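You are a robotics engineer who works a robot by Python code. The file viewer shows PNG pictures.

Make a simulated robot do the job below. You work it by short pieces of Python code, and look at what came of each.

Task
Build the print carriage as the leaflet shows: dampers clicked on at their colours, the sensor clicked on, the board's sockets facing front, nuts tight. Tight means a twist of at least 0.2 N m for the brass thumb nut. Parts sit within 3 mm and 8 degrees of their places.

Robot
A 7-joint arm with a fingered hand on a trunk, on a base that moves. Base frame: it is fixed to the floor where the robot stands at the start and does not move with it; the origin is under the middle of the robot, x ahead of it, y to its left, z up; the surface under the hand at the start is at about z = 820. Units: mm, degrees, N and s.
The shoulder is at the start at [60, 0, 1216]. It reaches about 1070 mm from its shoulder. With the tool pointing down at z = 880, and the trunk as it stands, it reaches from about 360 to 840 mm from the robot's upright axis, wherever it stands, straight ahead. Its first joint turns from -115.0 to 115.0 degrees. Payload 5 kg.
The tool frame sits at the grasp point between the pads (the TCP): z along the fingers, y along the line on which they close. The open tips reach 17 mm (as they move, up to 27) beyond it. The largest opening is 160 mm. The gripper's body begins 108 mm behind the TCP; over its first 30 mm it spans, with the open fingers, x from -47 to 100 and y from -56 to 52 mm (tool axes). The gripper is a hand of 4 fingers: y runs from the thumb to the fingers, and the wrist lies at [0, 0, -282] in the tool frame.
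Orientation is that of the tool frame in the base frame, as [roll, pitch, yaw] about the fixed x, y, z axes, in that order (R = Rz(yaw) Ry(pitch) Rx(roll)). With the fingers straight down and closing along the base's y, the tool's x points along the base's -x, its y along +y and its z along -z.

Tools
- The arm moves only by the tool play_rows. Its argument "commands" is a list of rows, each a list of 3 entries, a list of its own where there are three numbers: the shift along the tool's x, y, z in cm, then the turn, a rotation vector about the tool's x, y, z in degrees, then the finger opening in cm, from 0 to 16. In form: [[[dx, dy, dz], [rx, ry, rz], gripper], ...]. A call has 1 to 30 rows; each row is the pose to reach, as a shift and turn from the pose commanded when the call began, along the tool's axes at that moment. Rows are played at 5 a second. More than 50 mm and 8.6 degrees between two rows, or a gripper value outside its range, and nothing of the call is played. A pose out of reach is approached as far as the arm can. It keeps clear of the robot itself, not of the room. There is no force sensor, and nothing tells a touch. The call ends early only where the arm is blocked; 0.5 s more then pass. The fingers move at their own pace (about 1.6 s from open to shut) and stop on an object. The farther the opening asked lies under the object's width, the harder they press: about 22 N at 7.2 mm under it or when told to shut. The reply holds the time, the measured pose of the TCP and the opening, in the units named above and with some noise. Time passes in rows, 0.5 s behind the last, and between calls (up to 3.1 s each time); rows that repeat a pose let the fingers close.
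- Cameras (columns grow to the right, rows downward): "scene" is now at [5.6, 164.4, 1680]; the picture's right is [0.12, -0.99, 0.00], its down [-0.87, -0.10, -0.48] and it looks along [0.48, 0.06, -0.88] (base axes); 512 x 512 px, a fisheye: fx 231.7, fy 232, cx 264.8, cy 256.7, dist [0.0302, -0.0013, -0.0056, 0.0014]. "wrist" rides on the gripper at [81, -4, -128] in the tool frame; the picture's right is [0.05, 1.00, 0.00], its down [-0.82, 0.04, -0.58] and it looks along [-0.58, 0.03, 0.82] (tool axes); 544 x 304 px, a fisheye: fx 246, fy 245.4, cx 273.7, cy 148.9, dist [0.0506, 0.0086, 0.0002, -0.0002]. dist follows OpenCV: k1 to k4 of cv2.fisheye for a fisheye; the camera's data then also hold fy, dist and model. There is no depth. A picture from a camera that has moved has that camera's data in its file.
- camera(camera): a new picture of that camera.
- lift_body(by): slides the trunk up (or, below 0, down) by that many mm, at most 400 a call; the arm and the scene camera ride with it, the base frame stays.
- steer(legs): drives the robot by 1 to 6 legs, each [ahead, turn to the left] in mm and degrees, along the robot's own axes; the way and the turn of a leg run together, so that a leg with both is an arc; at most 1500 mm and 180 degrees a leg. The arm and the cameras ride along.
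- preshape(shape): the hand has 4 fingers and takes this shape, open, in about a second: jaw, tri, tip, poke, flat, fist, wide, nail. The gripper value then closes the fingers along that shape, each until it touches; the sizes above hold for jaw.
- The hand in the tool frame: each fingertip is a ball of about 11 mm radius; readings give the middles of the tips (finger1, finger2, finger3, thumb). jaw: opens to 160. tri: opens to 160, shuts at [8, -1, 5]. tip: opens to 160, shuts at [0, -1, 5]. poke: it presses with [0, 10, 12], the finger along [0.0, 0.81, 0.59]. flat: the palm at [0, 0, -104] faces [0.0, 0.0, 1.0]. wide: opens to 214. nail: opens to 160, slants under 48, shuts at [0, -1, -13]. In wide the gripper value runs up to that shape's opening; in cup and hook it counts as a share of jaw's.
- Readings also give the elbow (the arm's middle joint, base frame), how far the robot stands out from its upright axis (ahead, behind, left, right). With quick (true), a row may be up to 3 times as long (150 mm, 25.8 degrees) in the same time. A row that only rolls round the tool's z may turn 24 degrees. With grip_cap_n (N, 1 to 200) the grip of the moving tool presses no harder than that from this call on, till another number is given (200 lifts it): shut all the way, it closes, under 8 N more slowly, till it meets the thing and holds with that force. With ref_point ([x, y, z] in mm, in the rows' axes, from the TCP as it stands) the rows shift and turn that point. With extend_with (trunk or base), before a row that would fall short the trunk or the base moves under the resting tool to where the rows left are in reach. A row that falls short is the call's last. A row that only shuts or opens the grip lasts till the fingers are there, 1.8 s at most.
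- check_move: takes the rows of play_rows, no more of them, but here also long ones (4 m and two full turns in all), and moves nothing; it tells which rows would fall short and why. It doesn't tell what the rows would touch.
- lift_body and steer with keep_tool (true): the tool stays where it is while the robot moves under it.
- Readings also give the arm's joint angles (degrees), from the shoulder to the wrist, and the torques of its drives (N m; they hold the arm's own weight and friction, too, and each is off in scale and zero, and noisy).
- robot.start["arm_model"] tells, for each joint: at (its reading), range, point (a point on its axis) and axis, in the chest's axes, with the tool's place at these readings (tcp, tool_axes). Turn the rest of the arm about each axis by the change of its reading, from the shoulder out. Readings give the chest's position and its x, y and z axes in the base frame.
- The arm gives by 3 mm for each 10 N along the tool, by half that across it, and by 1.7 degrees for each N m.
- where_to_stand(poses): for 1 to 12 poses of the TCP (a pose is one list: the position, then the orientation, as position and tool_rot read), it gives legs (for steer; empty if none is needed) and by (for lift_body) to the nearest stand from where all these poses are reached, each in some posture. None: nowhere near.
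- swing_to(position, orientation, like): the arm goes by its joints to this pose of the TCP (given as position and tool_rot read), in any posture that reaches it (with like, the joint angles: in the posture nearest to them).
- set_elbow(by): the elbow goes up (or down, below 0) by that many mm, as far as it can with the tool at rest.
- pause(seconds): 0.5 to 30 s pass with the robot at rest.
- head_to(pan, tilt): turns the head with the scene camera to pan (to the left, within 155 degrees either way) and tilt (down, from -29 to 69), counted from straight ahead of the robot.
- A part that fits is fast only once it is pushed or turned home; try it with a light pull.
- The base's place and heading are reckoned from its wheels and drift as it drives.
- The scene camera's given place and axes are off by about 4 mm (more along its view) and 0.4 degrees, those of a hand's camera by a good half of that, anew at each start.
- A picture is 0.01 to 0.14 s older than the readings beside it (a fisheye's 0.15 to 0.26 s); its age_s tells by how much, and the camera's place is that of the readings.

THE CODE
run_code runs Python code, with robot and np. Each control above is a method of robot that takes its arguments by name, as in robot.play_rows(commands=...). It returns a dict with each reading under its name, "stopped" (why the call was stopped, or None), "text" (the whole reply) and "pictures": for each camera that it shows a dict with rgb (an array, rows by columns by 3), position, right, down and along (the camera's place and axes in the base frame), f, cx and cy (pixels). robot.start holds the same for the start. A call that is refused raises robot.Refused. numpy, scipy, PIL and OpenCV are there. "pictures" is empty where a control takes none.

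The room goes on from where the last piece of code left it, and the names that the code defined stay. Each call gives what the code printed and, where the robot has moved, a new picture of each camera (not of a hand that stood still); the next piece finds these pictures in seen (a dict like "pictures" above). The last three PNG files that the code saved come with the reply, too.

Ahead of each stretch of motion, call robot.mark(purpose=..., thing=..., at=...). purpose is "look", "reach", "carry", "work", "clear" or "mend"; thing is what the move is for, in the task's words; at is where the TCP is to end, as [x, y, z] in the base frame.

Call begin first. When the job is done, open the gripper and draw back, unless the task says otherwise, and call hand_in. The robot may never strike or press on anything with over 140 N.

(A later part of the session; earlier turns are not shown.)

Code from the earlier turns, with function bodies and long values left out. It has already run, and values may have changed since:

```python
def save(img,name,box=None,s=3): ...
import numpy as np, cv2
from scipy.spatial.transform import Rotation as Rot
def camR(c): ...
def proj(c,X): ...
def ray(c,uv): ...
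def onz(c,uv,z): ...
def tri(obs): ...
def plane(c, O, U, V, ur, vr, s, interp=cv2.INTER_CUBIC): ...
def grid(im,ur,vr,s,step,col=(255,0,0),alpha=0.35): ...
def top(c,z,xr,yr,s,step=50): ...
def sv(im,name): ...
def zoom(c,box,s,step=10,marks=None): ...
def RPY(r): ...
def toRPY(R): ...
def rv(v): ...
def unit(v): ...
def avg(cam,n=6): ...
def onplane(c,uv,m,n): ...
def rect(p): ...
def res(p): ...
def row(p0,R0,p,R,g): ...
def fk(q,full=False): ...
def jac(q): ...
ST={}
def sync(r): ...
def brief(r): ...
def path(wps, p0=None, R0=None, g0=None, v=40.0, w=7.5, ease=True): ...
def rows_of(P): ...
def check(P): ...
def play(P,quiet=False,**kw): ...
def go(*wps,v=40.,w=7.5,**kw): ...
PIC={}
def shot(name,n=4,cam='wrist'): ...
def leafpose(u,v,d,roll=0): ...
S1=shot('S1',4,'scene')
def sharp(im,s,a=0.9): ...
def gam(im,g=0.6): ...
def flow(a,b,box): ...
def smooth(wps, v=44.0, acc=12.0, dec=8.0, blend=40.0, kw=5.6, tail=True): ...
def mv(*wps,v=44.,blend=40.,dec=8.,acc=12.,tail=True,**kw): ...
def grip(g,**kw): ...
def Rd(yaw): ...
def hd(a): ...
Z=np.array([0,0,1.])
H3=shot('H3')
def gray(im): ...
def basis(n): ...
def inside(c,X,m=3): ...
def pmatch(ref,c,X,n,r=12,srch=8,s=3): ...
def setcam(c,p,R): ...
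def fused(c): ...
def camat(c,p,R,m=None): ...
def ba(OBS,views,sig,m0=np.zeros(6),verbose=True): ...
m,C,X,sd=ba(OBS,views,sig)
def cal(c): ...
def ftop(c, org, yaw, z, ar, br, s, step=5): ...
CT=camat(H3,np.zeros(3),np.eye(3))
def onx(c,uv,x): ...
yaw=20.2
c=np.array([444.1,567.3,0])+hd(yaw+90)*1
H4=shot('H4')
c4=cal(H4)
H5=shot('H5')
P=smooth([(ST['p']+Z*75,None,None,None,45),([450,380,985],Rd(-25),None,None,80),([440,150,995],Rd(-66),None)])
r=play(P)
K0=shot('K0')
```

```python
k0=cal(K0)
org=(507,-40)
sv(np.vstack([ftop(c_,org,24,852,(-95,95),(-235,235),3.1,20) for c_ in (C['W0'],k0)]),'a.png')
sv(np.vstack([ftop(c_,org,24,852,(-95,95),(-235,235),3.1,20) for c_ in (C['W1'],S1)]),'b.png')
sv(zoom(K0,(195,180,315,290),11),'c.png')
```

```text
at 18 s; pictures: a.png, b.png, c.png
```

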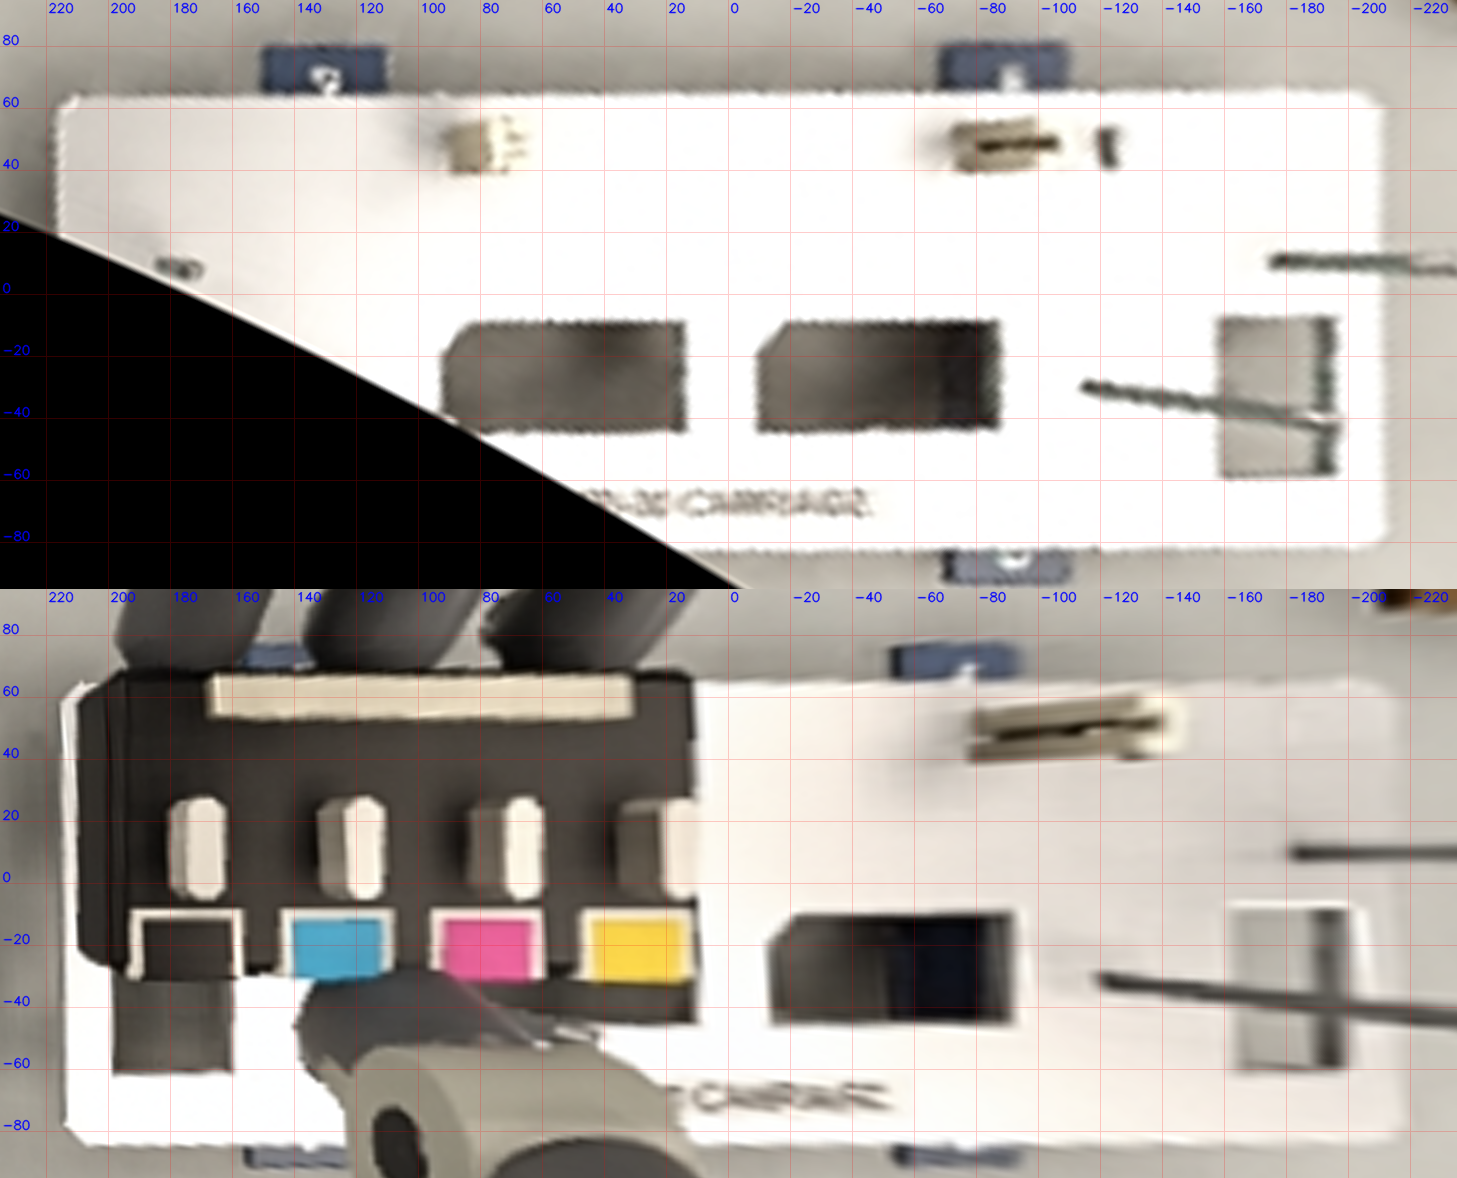

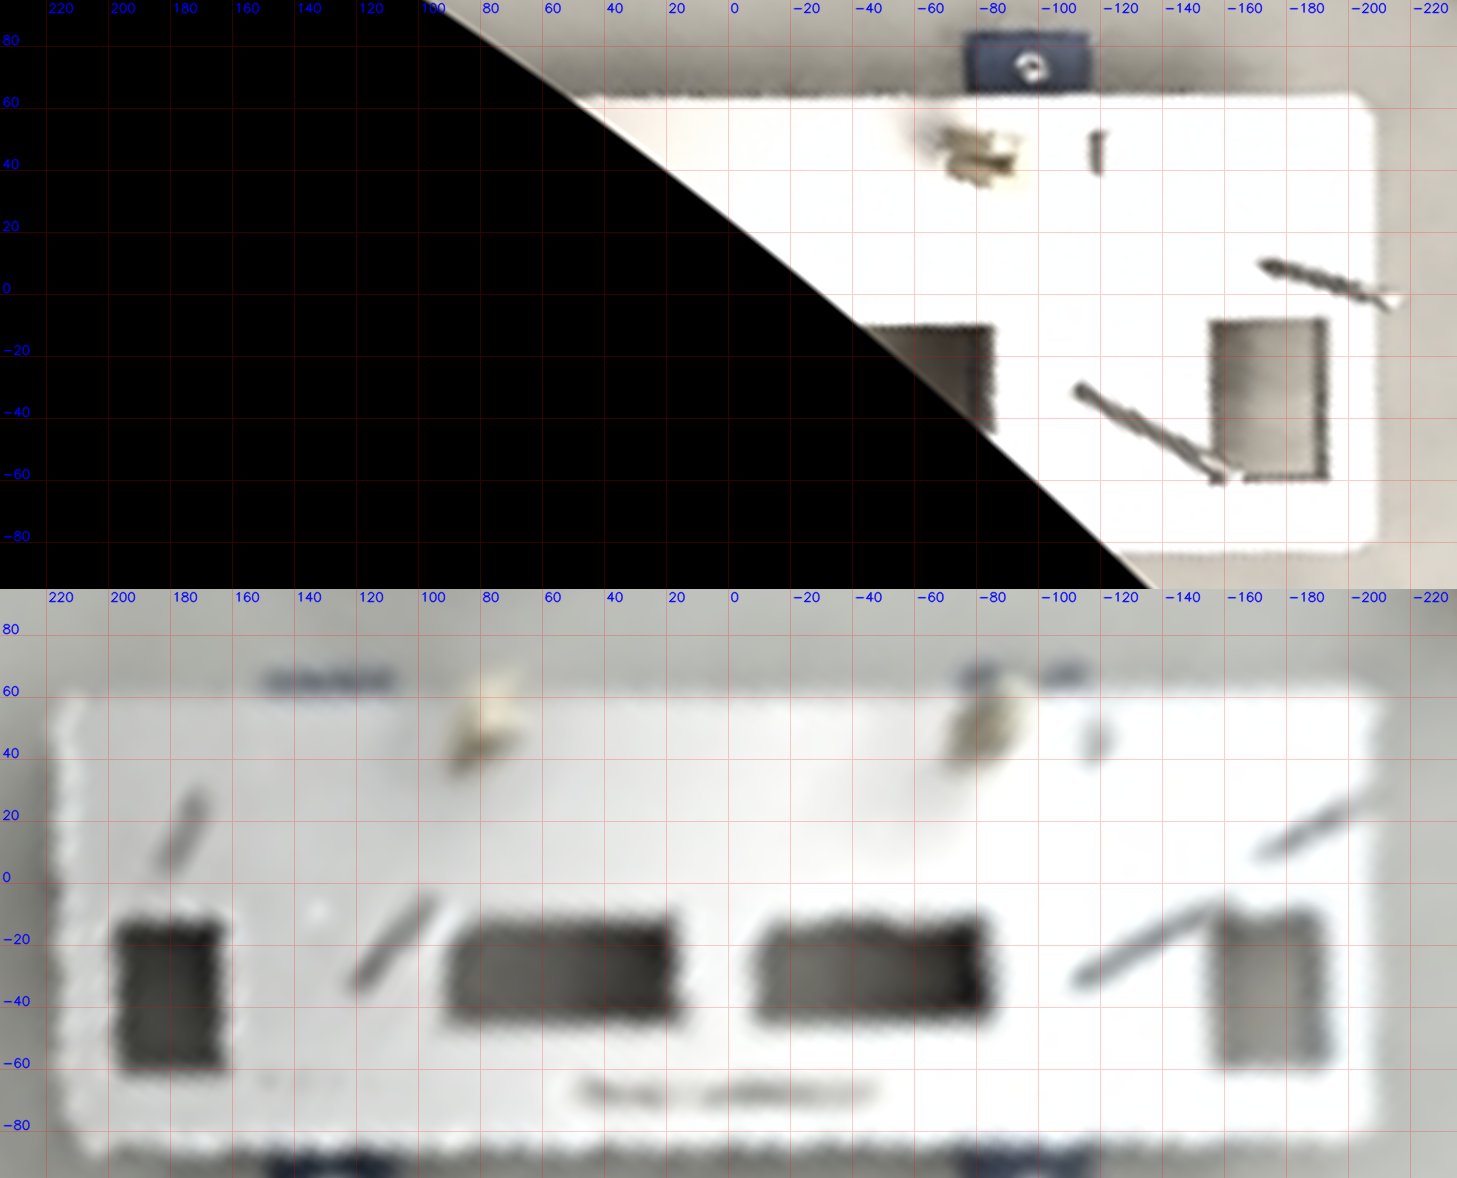

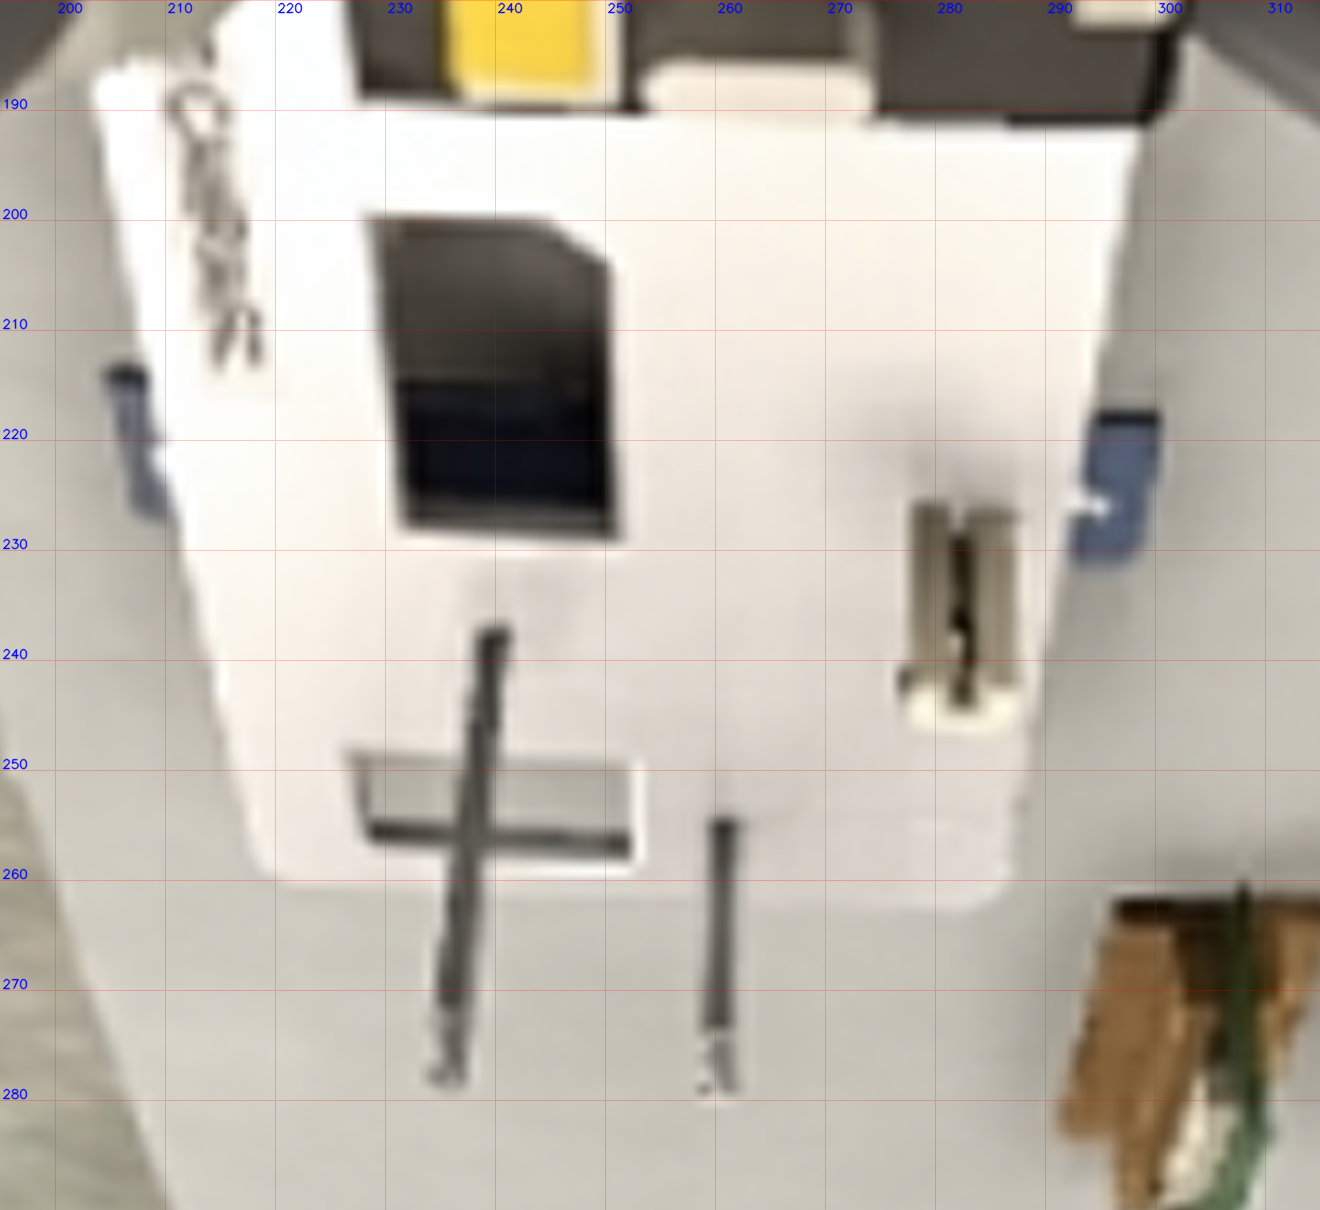

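```python
for nm,a,b in [('stud base',(239.7,237.2),(103,54.3)),('stud top',(235.7,278.3),(78.5,66)),('lamp stud base',(260.8,254.6),(95.3,82)),('lamp stud top',(260.3,279.3),(80,91)),('win',(251.3,229.3),(117,56.3)),('win',(231.2,228.3),(108.3,42.3)),('win',(228,199.5),(135.3,23.5))]:
    X,e=tri([(k0,a),(C['W0'],b)]); d=X-[507,-40,0]; print(nm,X,e,d@hd(24),d@hd(114))
P=smooth([([461,-2.6,990],None,None,None,35),([461,-2.6,930],None,None)])
print(check(P))
print([np.round(p).tolist() for p,R,g in P])
```

```text
stud base [ 524.61 -152.08  858.99] [[0.5, 0.0], [-0.2, -0.4]] -29.504477236239797 -109.55573507248313
stud top [ 522.8  -146.5   945.96] [[-0.0, -0.0], [0.0, 0.0]] -28.88754955344031 -103.71899092200866
lamp stud base [ 585.58 -190.54  859.41] [[0.3, -0.0], [-0.2, -0.2]] 10.552683230101609 -169.4851042398884
lamp stud top [ 584.07 -188.48  916.36] [[-0.4, 0.0], [0.2, 0.3]] 10.010748041843742 -166.9870286188024
win [ 531.89 -115.67  861.12] [[0.1, 0.0], [-0.1, -0.1]] -8.042705905516005 -79.25222128947904
win [ 500.4  -131.82  860.04] [[0.5, 0.0], [-0.2, -0.4]] -43.379124932779185 -81.19891508422447
win [469.09 -61.76 860.48] [[0.5, 0.1], [-0.2, -0.4]] -43.4838125796668 -4.46099422156931
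every row is in reach

[[441.0, 143.0, 995.0], [443.0, 127.0, 994.0], [447.0, 101.0, 993.0], [452.0, 66.0, 992.0], [456.0, 32.0, 991.0], [460.0, 6.0, 981.0], [461.0, -2.0, 960.0], [461.0, -3.0, 944.0], [461.0, -3.0, 934.0], [461.0, -3.0, 931.0], [461.0, -3.0, 930.0]]
at 18 s; pictures: scene, wrist
```

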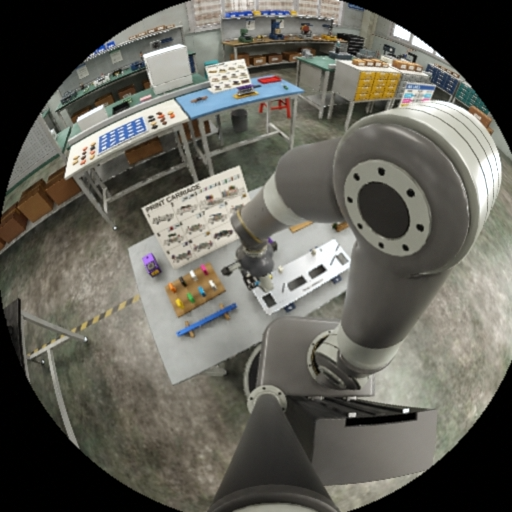

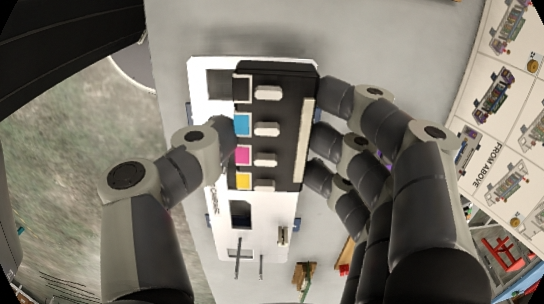

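```python
r=play(P); K1=shot('K1'); k1=cal(K1)
sv(zoom(K1,(0,0,544,304),2.8,0),'a.png')
sv(np.vstack([ftop(c_,org,24,857,(-95,95),(-235,235),3.1,20) for c_ in (k1,k0)]),'b.png')
```

```text
t 20.0 pos [461.1, -2.2, 928.9] rot [-179.9, 0.0, 113.8] grip 43.0 stopped None
   q [-29.7, 18.1, -14.8, 144.6, 8.9, 21.3, -39.2] tau [0.23, -15.77, -1.07, -5.22, -0.01, -0.4, 0.18] trunk [-825.0, 165.0]
   err [ 0.1  0.4 -1.1] rot err [-0.04  0.09 -0.2 ]
at 20 s; pictures: scene, wrist, a.png, b.png
```

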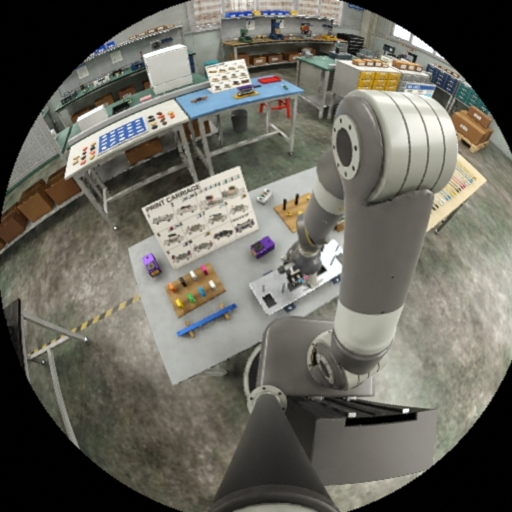

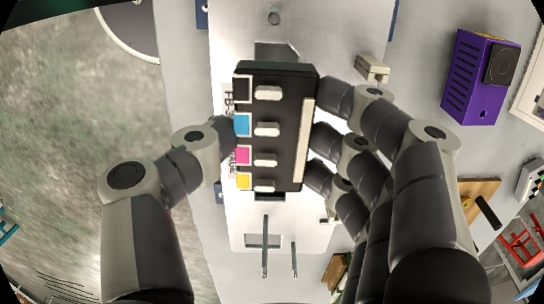

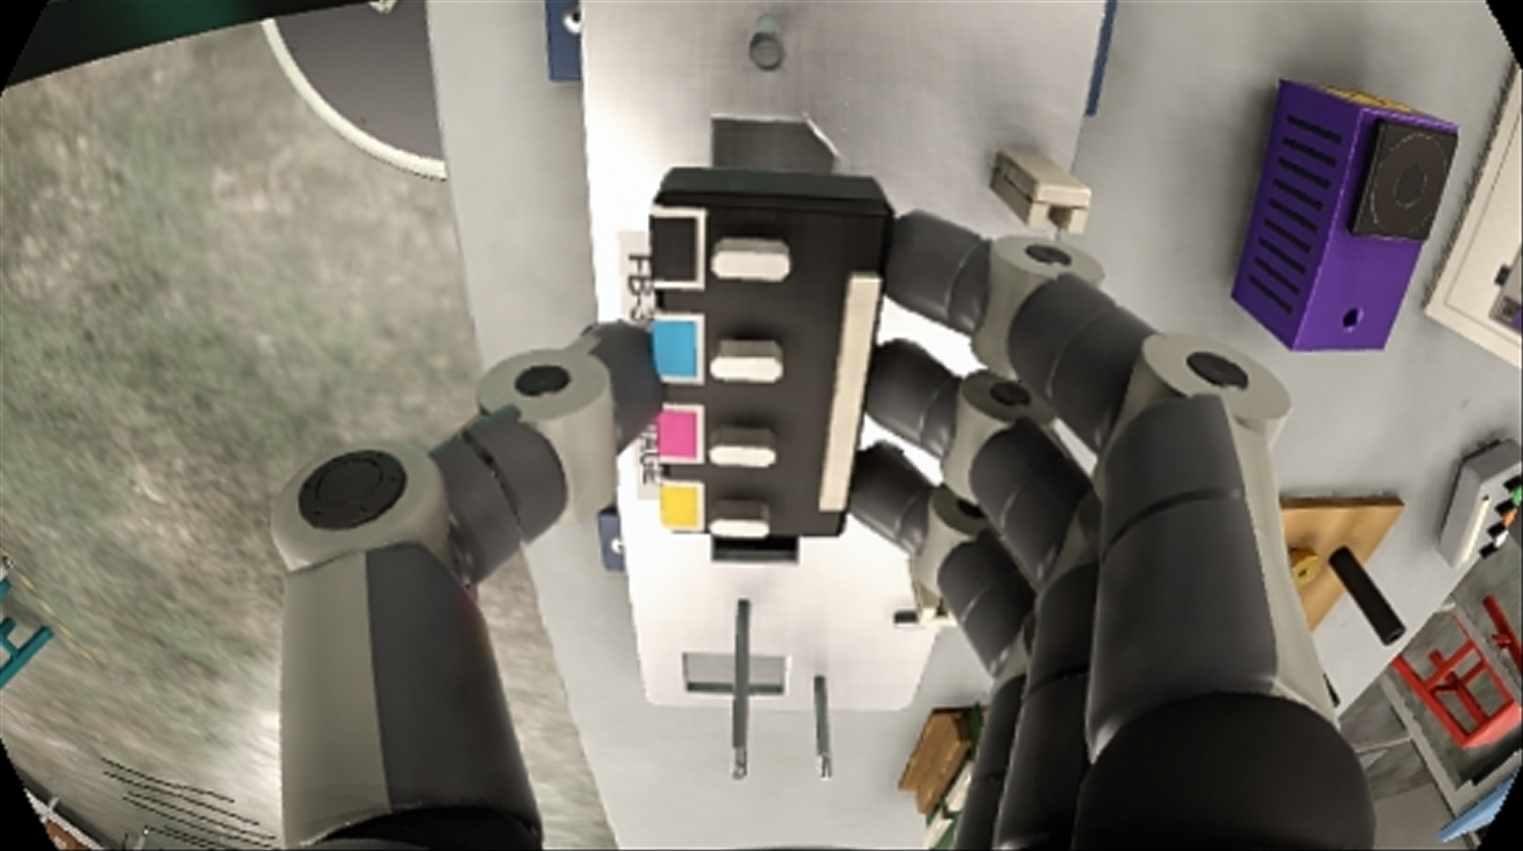

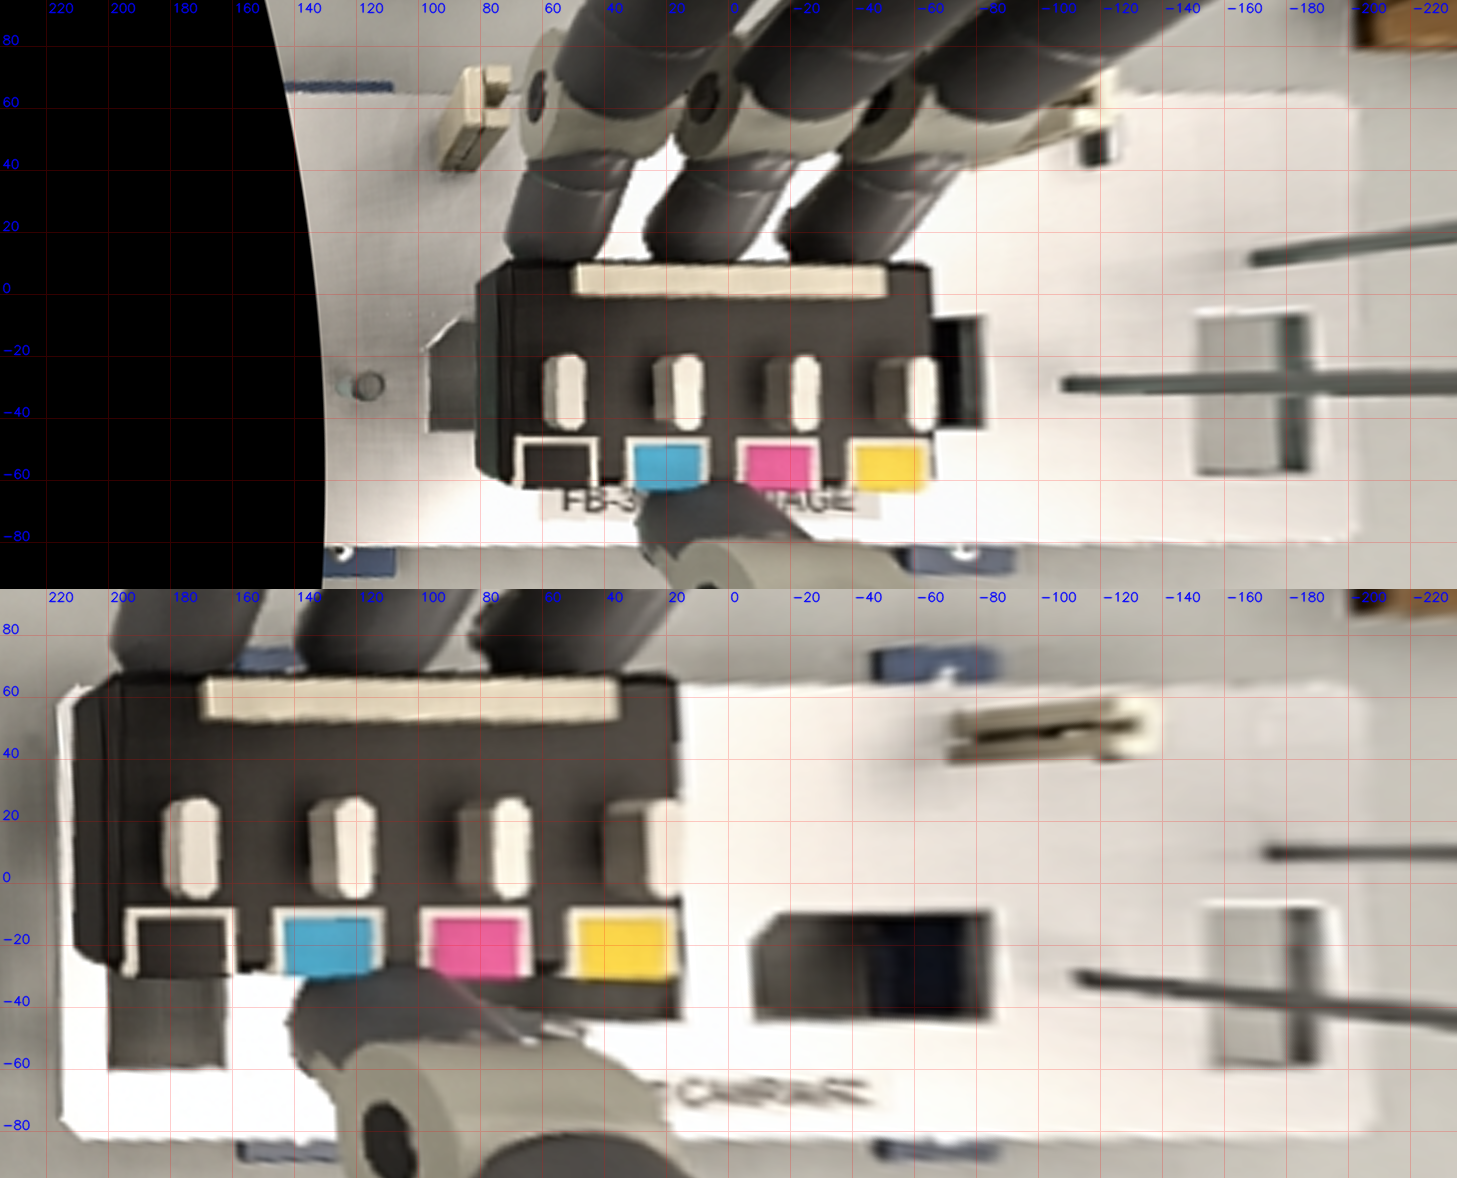

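```python
lib7=r'''
from scipy.ndimage import map_coordinates
def seg(a,b,step=3.,trim=1.2,pol=0,name='',bl=0):
    a=np.asarray(a,float); b=np.asarray(b,float); return dict(a=a,b=b,step=step,trim=trim,pol=pol,name=name,bl=bl)
def curve(pts,tan,pol=0,name='',bl=0): return dict(pts=np.asarray(pts,float),tan=np.asarray(tan,float),pol=pol,name=name,bl=bl)
def circle(c,r,R=np.eye(3),n=24,a0=0,a1=360,**k):
    t=np.radians(np.linspace(a0,a1,n,endpoint=(a1-a0)<360)); return curve(c+r*(np.outer(np.cos(t),R[:,0])+np.outer(np.sin(t),R[:,1])),-np.outer(np.sin(t),R[:,0])+np.outer(np.cos(t),R[:,1]),**k)
def cylsil(cam,a,b,r,**k):
    ax=unit(b-a); d=cam['position']-a; d=d-ax*(d@ax); D=np.linalg.norm(d); d=d/D; s=np.cross(ax,d); ca=min(r/D,.99); sa=np.sqrt(1-ca*ca)
    o1=r*(d*ca+s*sa); o2=r*(d*ca-s*sa)
    return [seg(a+o1,b+o1,**k),seg(b+o2,a+o2,**k)]
def sample(E,ns=None):
    Ps=[];Ts=[];pol=[];bl=[];nm=[];n2=[]
    for i,e in enumerate(E):
        if 'pts' in e: p,t=e['pts'],e['tan']; n2.append(len(p))
        else:
            L=np.linalg.norm(e['b']-e['a']); t=(e['b']-e['a'])/L; n=max(2,int((L-2*e['trim'])/e['step'])+1) if ns is None else ns[i]; n2.append(n)
            p=e['a']+np.linspace(e['trim'],L-e['trim'],n)[:,None]*t; t=np.tile(t,(n,1))
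        Ps.append(p);Ts.append(t);pol+=[e['pol']]*len(p);bl+=[e['bl']]*len(p);nm+=[e['name']]*len(p)
    return np.vstack(Ps),np.vstack(Ts),np.array(pol),np.array(bl),np.array(nm),n2
def findedges(c,uv,nr,pol,srch,thr):
    # nr: unit normal in the picture, to the left of the edge's way as seen; pol=+1: brighter on the left
    img=c.get('lin')
    if img is None: img=c['lin']=c['rgb'].astype(np.float32)
    s=np.arange(-srch-1.5,srch+1.51,0.25); tg=np.stack([-nr[:,1],nr[:,0]],1); pr=0
    for o in(-1,0,1):
        q=(uv[:,None,:]+nr[:,None,:]*s[None,:,None]+o*tg[:,None,:]).astype(np.float32)
        pr=pr+cv2.remap(img,q[...,0],q[...,1],cv2.INTER_CUBIC)/3
    g=(pr[:,4:]-pr[:,:-4]); sg=s[2:-2]; mag=np.sqrt((g**2).mean(-1)); lum=g.mean(-1)
    mag=np.where(pol[:,None]*lum<0,0,mag)
    pk=np.zeros_like(mag); pk[:,1:-1]=np.where((mag[:,1:-1]>=mag[:,:-2])&(mag[:,1:-1]>mag[:,2:]),mag[:,1:-1],0)
    sc=np.sqrt(pk)*np.exp(-0.5*(sg/(srch*0.8))**2)*(np.abs(sg)<=srch)*(pk>thr); j=sc.argmax(1); ok=sc.max(1)>0; off=np.zeros(len(uv))
    for i in np.where(ok)[0]:
        a,b=max(0,j[i]-3),j[i]+4; w=np.maximum(mag[i,a:b]-0.55*mag[i,j[i]],0); off[i]=(w*sg[a:b]).sum()/w.sum()
    return off,ok
def masked(c,uv):
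    H,W=c['rgb'].shape[:2]; ok=(uv[:,0]>3)&(uv[:,0]<W-4)&(uv[:,1]>2)&(uv[:,1]<H-3)
    if c.get('mask') is not None:
        i=np.clip(np.round(uv).astype(int),0,[W-1,H-1]); ok&=c['mask'][i[:,1],i[:,0]]==0
    return ok
def polymask(polys,shape=(304,544)):
    m=np.zeros(shape,np.uint8)
    for p in polys: cv2.fillPoly(m,[np.array(p,np.int32)],1)
    return m
def efit(model,P,free,cams,campri=None,srch=(4,3,2,1.5,1.2),thr=8,sig=0.45,verbose=True,mountpri=None):
    # free: {name: sigma of the prior}; campri: per camera (mm, deg) or None
    P0=dict(P); names=list(free); nf=len(names); campri=campri or [None]*len(cams)
    ci=[i for i,cp in enumerate(campri) if cp is not None]
    pri=np.array([free[n] for n in names]+[v for i in ci for v in [campri[i][0]]*3+[campri[i][1]]*3]+([mountpri[0]]*3+[mountpri[1]]*3 if mountpri else []),float)
    x=np.zeros(len(pri))
    def un(x):
        Q=dict(P0)
        for n,v in zip(names,x): Q[n]=P0[n]+v
        cs=list(cams)
        if mountpri:
            m=x[-6:]
            cs=[setcam(c,c['position']+c['fR']@m[:3],c['fR']@rv(m[3:])@c['fR'].T@camR(c)) if 'fR' in c else c for c in cs]
        for k,i in enumerate(ci):
            d=x[nf+6*k:nf+6*k+6]; c=cs[i]; piv=c.get('fp',c['position']); Rr=rv(d[3:])
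            cs[i]=setcam(c,piv+Rr@(c['position']-piv)+d[:3],Rr@camR(c))
            if 'fp' in c: cs[i]['fp']=c['fp']+d[:3]; cs[i]['fR']=Rr@c['fR']
        return Q,cs
    for c in cams: c['lin']=c['rgb'].astype(np.float32)
    for sr in srch:
        Q,cs=un(x); M=[]
        for c in cs:
            p,t,pol,bl,nm,ns=sample(model(Q,c)); uv=proj(c,p); tv=proj(c,p+t*0.2)-uv; tl=np.linalg.norm(tv,axis=1); tv/=tl[:,None]+1e-9
            nr=np.stack([tv[:,1],-tv[:,0]],1); off,ok=findedges(c,uv,nr,pol,sr,thr); ok&=masked(c,uv)&((p-c['position'])@c['along']>10)
            # samples closer than 2 px along an edge count less
            dd=np.r_[np.linalg.norm(np.diff(uv,axis=0),axis=1),3]; wt=np.sqrt(np.clip(dd/3,0.1,1))
            M.append((ns,uv+nr*off[:,None],nr,ok,bl,nm,wt))
        def f(x):
            Q,cs=un(x); r=[]
            for c,(ns,tg,nr,ok,bl,nm,wt) in zip(cs,M):
                p=sample(model(Q,c),ns)[0]; r.append((((proj(c,p)-tg)*nr).sum(1)+bl*Q.get('bloom',0))[ok])
            return np.concatenate(r)
        wt=np.concatenate([m[6][m[3]] for m in M])
        r=f(x); J=np.stack([(f(x+np.eye(1,len(x),j)[0]*1e-3)-r)/1e-3 for j in range(len(x))],1); dx=np.zeros(len(x))
        for it in range(8):
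            e=r+J@dx; k=max(sr*0.3,0.35) if it<3 else max(sr*0.15,0.3); w=wt/np.sqrt(1+(e/k)**2)/sig
            H=(J*w[:,None]).T@(J*w[:,None])+np.diag(1/pri**2); dx=-np.linalg.solve(H,(J*w[:,None]).T@(r*w)+x/pri**2)
        x=x+dx
    Q,cs=un(x); sd=np.sqrt(np.diag(np.linalg.inv(H))); e=f(x)
    if verbose:
        print('  '.join('%s=%.2f(%.2f)'%(n,Q[n],s) for n,s in zip(names,sd)),'| n',len(e),'med',round(float(np.median(np.abs(e))),2))
        for k,i in enumerate(ci): print('   cam',i,cams[i].get('name',''),x[nf+6*k:nf+6*k+6])
        if mountpri: print('   mount',x[-6:],sd[-6:])
    for c,m in zip(cs,M): c['hits']=m[1][m[3]]
    efit.x=x; efit.M=M; efit.e=e
    return Q,cs
def show(model,P,c,box=None,s=None,g=0.8,hits=True,pad=12,size=(1400,1000),lines=True):
    E=model(P,c); p=sample(E)[0]; uv=proj(c,p); H,W=c['rgb'].shape[:2]
    if box is None:
        uv=uv[masked(dict(rgb=c['rgb']),uv)]; box=(max(0,int(uv[:,0].min()-pad)),max(0,int(uv[:,1].min()-pad)),min(W,int(uv[:,0].max()+pad)),min(H,int(uv[:,1].max()+pad)))
    s=s or min(size[0]/(box[2]-box[0]),size[1]/(box[3]-box[1]),16)
    im=gam(zoom(c,box,s,0),g); ov=im.copy()
    if lines:
        for e in E:
            q=e['pts'] if 'pts' in e else np.linspace(e['a'],e['b'],12)
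            cv2.polylines(ov,[np.round((proj(c,q)-box[:2])*s*16).astype(np.int32)],False,(0,255,0),1,cv2.LINE_AA,4)
    if hits and 'hits' in c:
        for h in (c['hits']-box[:2])*s: cv2.circle(ov,(int(round(h[0])),int(round(h[1]))),1,(255,0,0),-1)
    return grid(cv2.addWeighted(ov,0.8,im,0.2,0),(box[0],box[2]),(box[1],box[3]),s,10 if s>5 else 20,alpha=0.0)
def hcat(L):
    h=max(a.shape[0] for a in L); return np.hstack([np.pad(a,((0,h-a.shape[0]),(0,4),(0,0))) for a in L])
def vcat(L):
    w=max(a.shape[1] for a in L); return np.vstack([np.pad(a,((0,4),(0,w-a.shape[1]),(0,0))) for a in L])
def frame(P,pre=''):
    R=rv([P.get(pre+'rx',0),P.get(pre+'ry',0),0])@rv([0,0,P[pre+'yaw']]); o=np.array([P[pre+'x'],P[pre+'y'],P[pre+'z']])
    return (lambda a,b,z=0: o+R@np.array([a,b,z],float)),R
def poly(F,pts,z=0,**k): return [seg(F(*pts[i],z),F(*pts[(i+1)%len(pts)],z),**k) for i in range(len(pts))]
'''
open('lib7.py','w').write(lib7); exec(lib7)
# carriage frame: a = to the back, b = to the left, origin on the plate's top, between the two head windows
def mcar(P,c):
    F,R=frame(P); E=[]; wl,ww,ch=P['wl'],P['ww'],P['ch']
    for s in(1,-1):
        b=s*P['wb']
        if c.get('win',{}).get(s,True): E+=poly(F,[(-ww,b-wl),(ww,b-wl),(ww,b+wl-ch),(ww-ch,b+wl),(-ww,b+wl)],pol=-1,bl=1,name='win',step=2)
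        b=s*P['lb']
        if c.get('lwin',{}).get(s,True): E+=poly(F,[(P['la0'],b-P['lw']),(P['la1'],b-P['lw']),(P['la1'],b+P['lw']),(P['la0'],b+P['lw'])],pol=-1,bl=1,name='lwin',step=3)
        for nm,a,b,h in[('stud',P['sa'],s*P['sb'],P['sh']),('lstud',P['lsa'],s*P['lb'],P['lsh'])]:
            if c.get(nm,{}).get(s,True) and np.hypot(*(F(a,b)-c['position'])[:2])>60: E+=cylsil(c,F(a,b,1),F(a,b,h-14),P['sr'],pol=0,bl=0,name=nm,step=5)
    a0,a1,L=P['pa0'],P['pa1'],P['pl']
    E+=[seg(F(a0,L-8),F(a0,-L+8),step=8,name='pl',bl=-1),seg(F(a1,-L+8),F(a1,L-8),step=8,name='pl',bl=-1),seg(F(a0+8,-L),F(a1-8,-L),step=8,name='pl',bl=-1),seg(F(a1-8,L),F(a0+8,L),step=8,name='pl',bl=-1)]
    return E
o_=np.array([507,-40,0])+hd(24)*-26+hd(114)*7
CAR=dict(x=o_[0],y=o_[1],z=857,yaw=24,wl=39,ww=18,ch=10,wb=51,lb=174,lw=19,la0=-33,la1=19,sa=-3,sb=117,sh=85,lsa=37,lsh=57,sr=2.3,pa0=-56,pa1=91,pl=209,bloom=0.)
hand46=polymask([[(95,165),(165,140),(172,122),(225,110),(228,58),(320,58),(325,72),(400,85),(465,120),(495,304),(335,304),(350,235),(300,193),(228,193),(205,190),(175,215),(195,304),(95,304)]])
k0['mask']=hand46;k1['mask']=hand46; k0['name']='K0';k1['name']='K1'
w0=cal(PIC['W0']);w1=cal(PIC['W1']); w0['name']='W0'; w1['name']='W1'
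w0['mask']=w1['mask']=polymask([[(95,150),(110,110),(155,110),(195,304),(85,304)]])
k0['stud']={1:False};k0['lstud']={1:False}
free=dict(x=10,y=10,z=5,yaw=2,wl=2,ww=2,ch=3,wb=2,lb=3,lw=2,la0=3,la1=3,sa=3,sb=3,lsa=3,sr=.5,pa0=3,pa1=3,pl=3,bloom=.3)
CAR,cs=efit(mcar,CAR,free,[w0,w1,k0,k1],[(1.5,.12),(.6,.08),(.6,.08),(.6,.08)],srch=(4,4,3,2,1.5,1.2))
sv(hcat([show(mcar,CAR,cs[2],size=(740,1100)),show(mcar,CAR,cs[3],size=(740,1100))]),'a.png'); sv(vcat([show(mcar,CAR,cs[0],size=(1400,600)),show(mcar,CAR,cs[1],size=(1400,500))]),'b.png')
```

```text
x=480.35(0.41)  y=-44.64(0.64)  z=858.36(0.92)  yaw=24.17(0.05)  wl=39.10(0.23)  ww=17.97(0.16)  ch=9.42(0.33)  wb=50.23(0.22)  lb=175.99(0.50)  lw=19.13(0.19)  la0=-33.05(0.26)  la1=19.11(0.28)  sa=-3.62(0.17)  sb=115.50(0.70)  lsa=36.29(0.20)  sr=2.67(0.07)  pa0=-54.78(0.23)  pa1=89.85(0.31)  pl=209.61(0.61)  bloom=0.15(0.07) | n 1126 med 0.11
   cam 0 W0 [ 1.25 -0.03 -0.01  0.06 -0.04 -0.08]
   cam 1 W1 [ 0.05  0.34 -0.43  0.08 -0.01 -0.01]
   cam 2 K0 [-0.13  0.67 -0.11  0.01 -0.01  0.06]
   cam 3 K1 [-0.13 -1.    0.53 -0.1  -0.05 -0.02]
at 20 s; pictures: a.png, b.png
```

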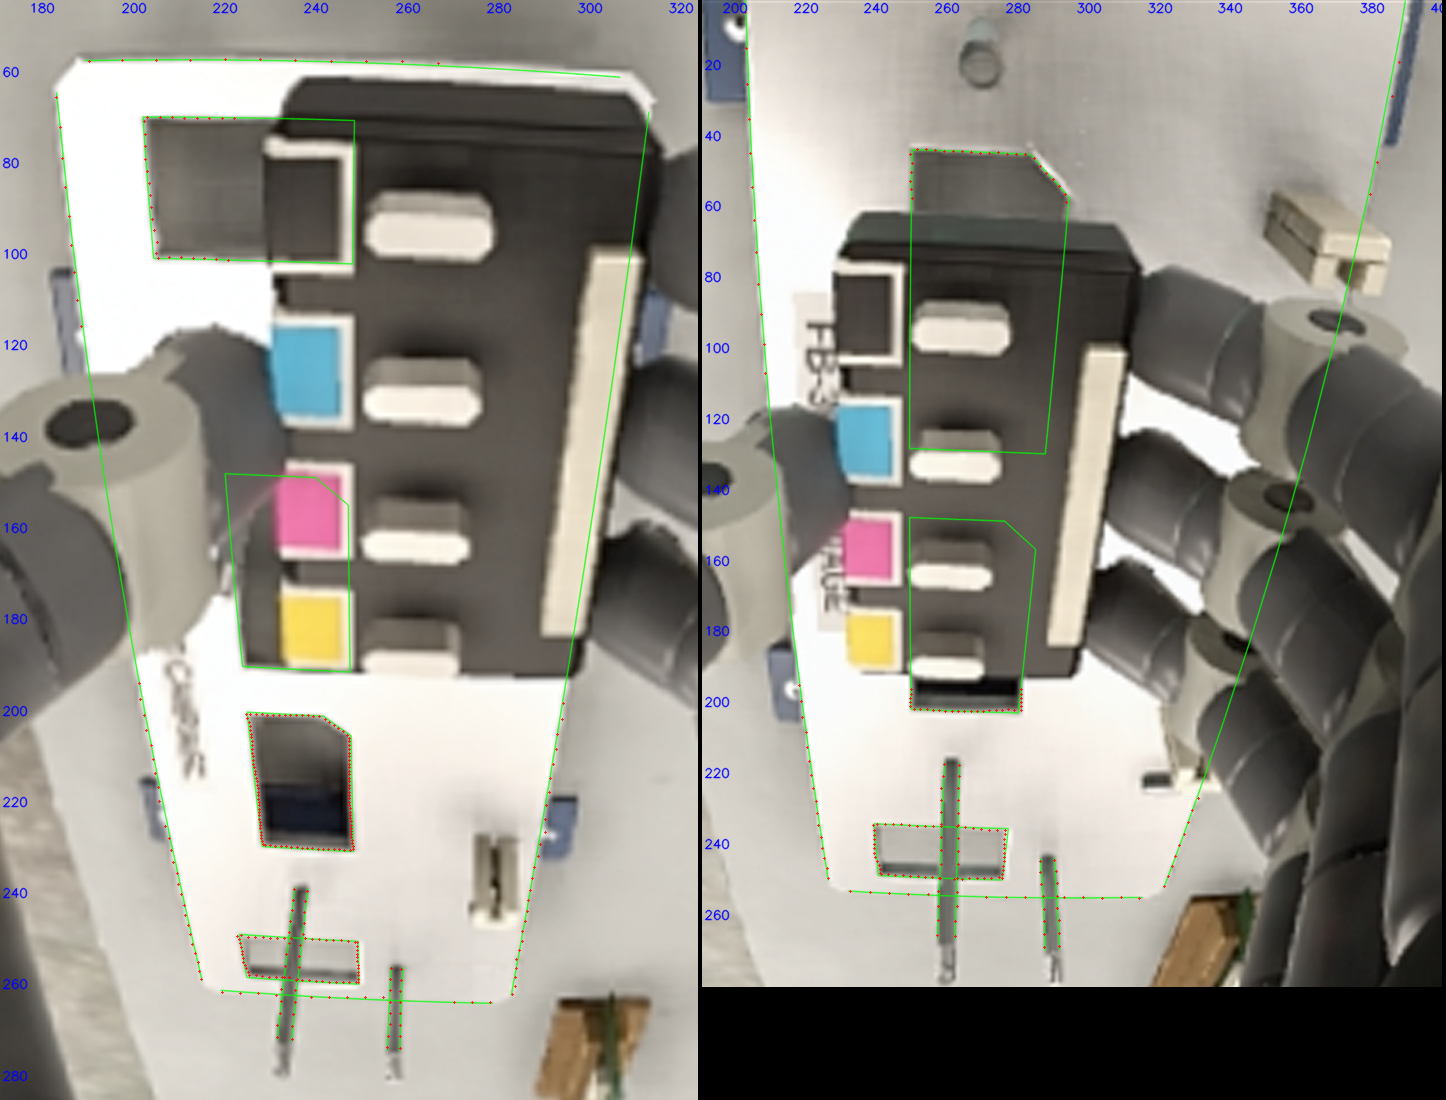

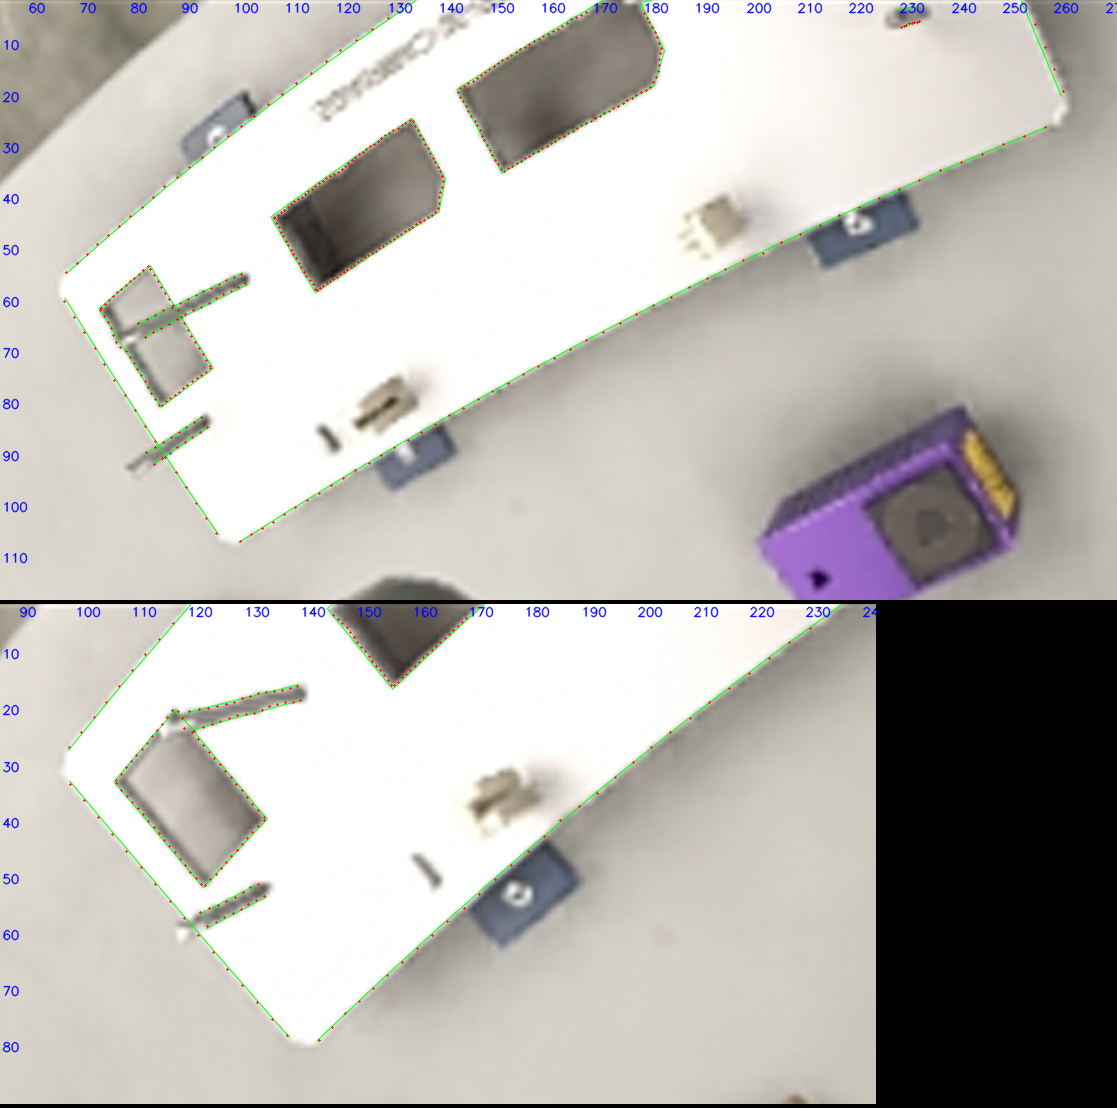

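```python
def stad(F,R,a,b,z,hl,ht,**k):
    # outline of a post, long along a
    E=[seg(F(a-hl+ht,b-ht,z),F(a+hl-ht,b-ht,z),step=1.5,trim=.3,**k),seg(F(a+hl-ht,b+ht,z),F(a-hl+ht,b+ht,z),step=1.5,trim=.3,**k)]
    E+=[circle(F(a+hl-ht,b,z),ht,R,5,-50,50,**k),circle(F(a-hl+ht,b,z),ht,R,5,130,230,**k)]
    return E
def mhead(P,c,pre=''):
    F,R=frame(P,pre); E=[]
    for i in(-1.5,-.5,.5,1.5):
        b=i*P['pitch']
        E+=[seg(F(-22,b-P['fw'],.3),F(P['fa'],b-P['fw'],.3),1.5,name='fr',pol=1,bl=-1),seg(F(P['fa'],b-P['fw'],.3),F(P['fa'],b+P['fw'],.3),1.5,name='fr',pol=1,bl=-1),seg(F(P['fa'],b+P['fw'],.3),F(-22,b+P['fw'],.3),1.5,name='fr',pol=1,bl=-1),seg(F(P['ff'],b+P['fw'],.3),F(P['ff'],b-P['fw'],.3),1.5,name='ff')]
        E+=stad(F,R,P['pa'],b,P['ph'],P['phl'],P['pht'],name='post',pol=1,bl=-1)
    E+=poly(F,[(P['s0'],-P['sl']),(P['s1'],-P['sl']),(P['s1'],P['sl']),(P['s0'],P['sl'])],P['sz'],pol=1,bl=-1,step=2,name='strip')
    E+=[seg(F(P['hw'],-40,-2),F(P['hw'],40,-2),3,name='side'),seg(F(19,P['hl'],-P['hh']),F(-19,P['hl'],-P['hh']),2,name='bot'),seg(F(19,P['hl'],-2),F(-19,P['hl'],-2),2,name='ch'),seg(F(19,P['hl']-2,0),F(-9,P['hl']-2,0),2,name='ch'),seg(F(-9,-P['hl']+2,0),F(19,-P['hl']+2,0),2,name='far')]
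    return E
HD=dict(x=444.5,y=567.3,z=852,yaw=110.2,rx=0,ry=0,pitch=22,fw=8.4,fa=-13,ff=-23.5,pa=-4,ph=8,phl=7.5,pht=2.7,s0=15,s1=22,sl=31,sz=3,hw=23,hl=43.5,hh=20,bloom=0.15)
h3=cal(H3);h4=cal(H4)
free=dict(x=3,y=3,z=3,yaw=2,fw=1,fa=2,ff=.01,ph=2,phl=1,pht=1,s0=2,s1=2,sl=2,sz=1.5,hl=2,hh=4,pa=2,hw=1,bloom=.2)
HD,hs=efit(mhead,HD,free,[h3,h4],[(.6,.08),(.6,.08)],srch=(3,3,2,1.5,1.2))
sv(hcat([show(mhead,HD,hs[0],size=(740,1100)),show(mhead,HD,hs[1],size=(740,1100))]),'a.png')
```

```text
x=444.69(0.45)  y=567.61(0.42)  z=851.34(0.48)  yaw=110.08(0.08)  fw=8.30(0.10)  fa=-12.94(0.10)  ff=-23.50(0.01)  ph=7.08(0.09)  phl=7.00(0.10)  pht=2.54(0.10)  s0=14.75(0.12)  s1=20.90(0.13)  sl=30.96(0.19)  sz=1.95(0.25)  hl=44.19(0.08)  hh=19.04(0.27)  pa=-4.18(0.09)  hw=22.96(0.10)  bloom=0.00(0.11) | n 692 med 0.14
   cam 0  [ 0.66  0.16  0.55  0.   -0.02  0.02]
   cam 1  [-0.67 -0.17 -0.52  0.   -0.01 -0.02]
at 20 s; pictures: a.png
```

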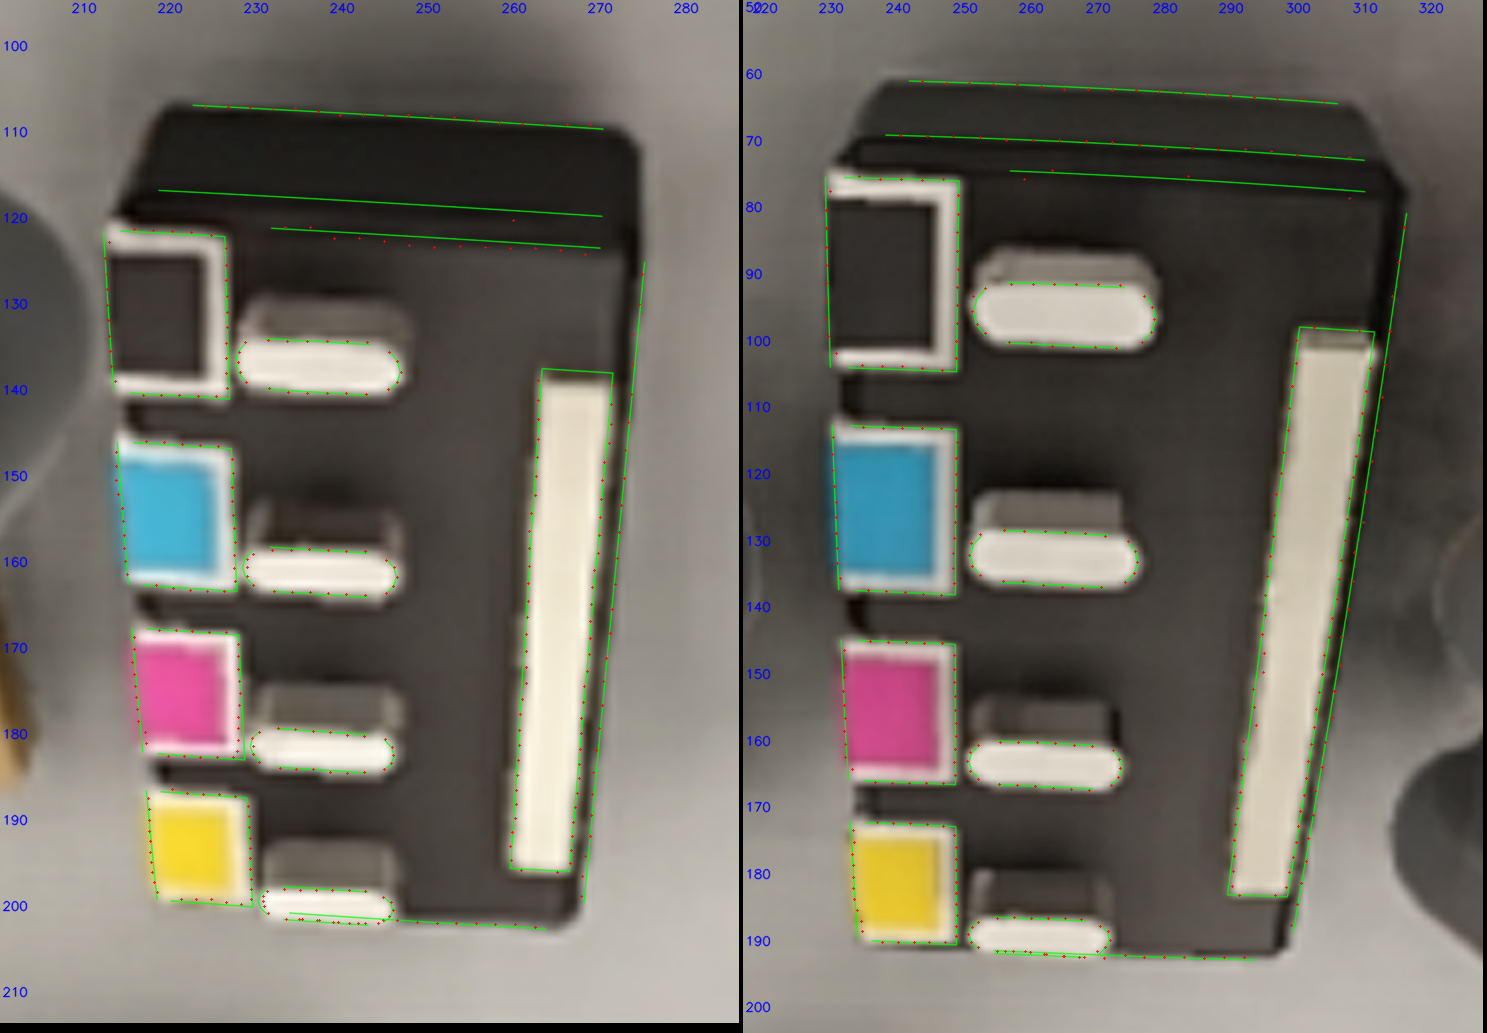

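```python
FC,RC=frame(CAR)
def tocar(X): return RC.T@(np.asarray(X)-FC(0,0,0))
kk=dict(cs[3]); kk['mask']=None
Hh=dict(HD); Hh.update(x=461,y=-3,z=932.5,yaw=24,rx=0,ry=0)
Hh,(kk2,)=efit(mhead,Hh,dict(x=3,y=3,z=3,yaw=2,rx=2,ry=2,bloom=.2),[kk],srch=(4,3,2,1.5,1.2))
Fh,Rh=frame(Hh); print('head in carriage frame: top',tocar(Fh(0,0,0)),'plug',tocar(Fh(0,0,-27)),'rot',Rot.from_matrix(RC.T@Rh).as_rotvec(degrees=True))
print('tcp (refined)',tocar(kk['fp']),'cmd',tocar(ST['p']))
sv(show(mhead,Hh,kk2),'a.png')
```

```text
x=460.96(0.04)  y=-3.69(0.06)  z=933.84(0.12)  yaw=23.69(0.07)  rx=-0.41(0.15)  ry=0.31(0.24)  bloom=-0.03(0.04) | n 351 med 0.15
head in carriage frame: top [-0.92 45.3  75.48] plug [-1.14 45.18 48.48] rot [-0.25  0.45 -0.48]
tcp (refined) [-0.63 45.59 71.13] cmd [-0.44 46.28 71.64]
at 20 s; pictures: a.png
```

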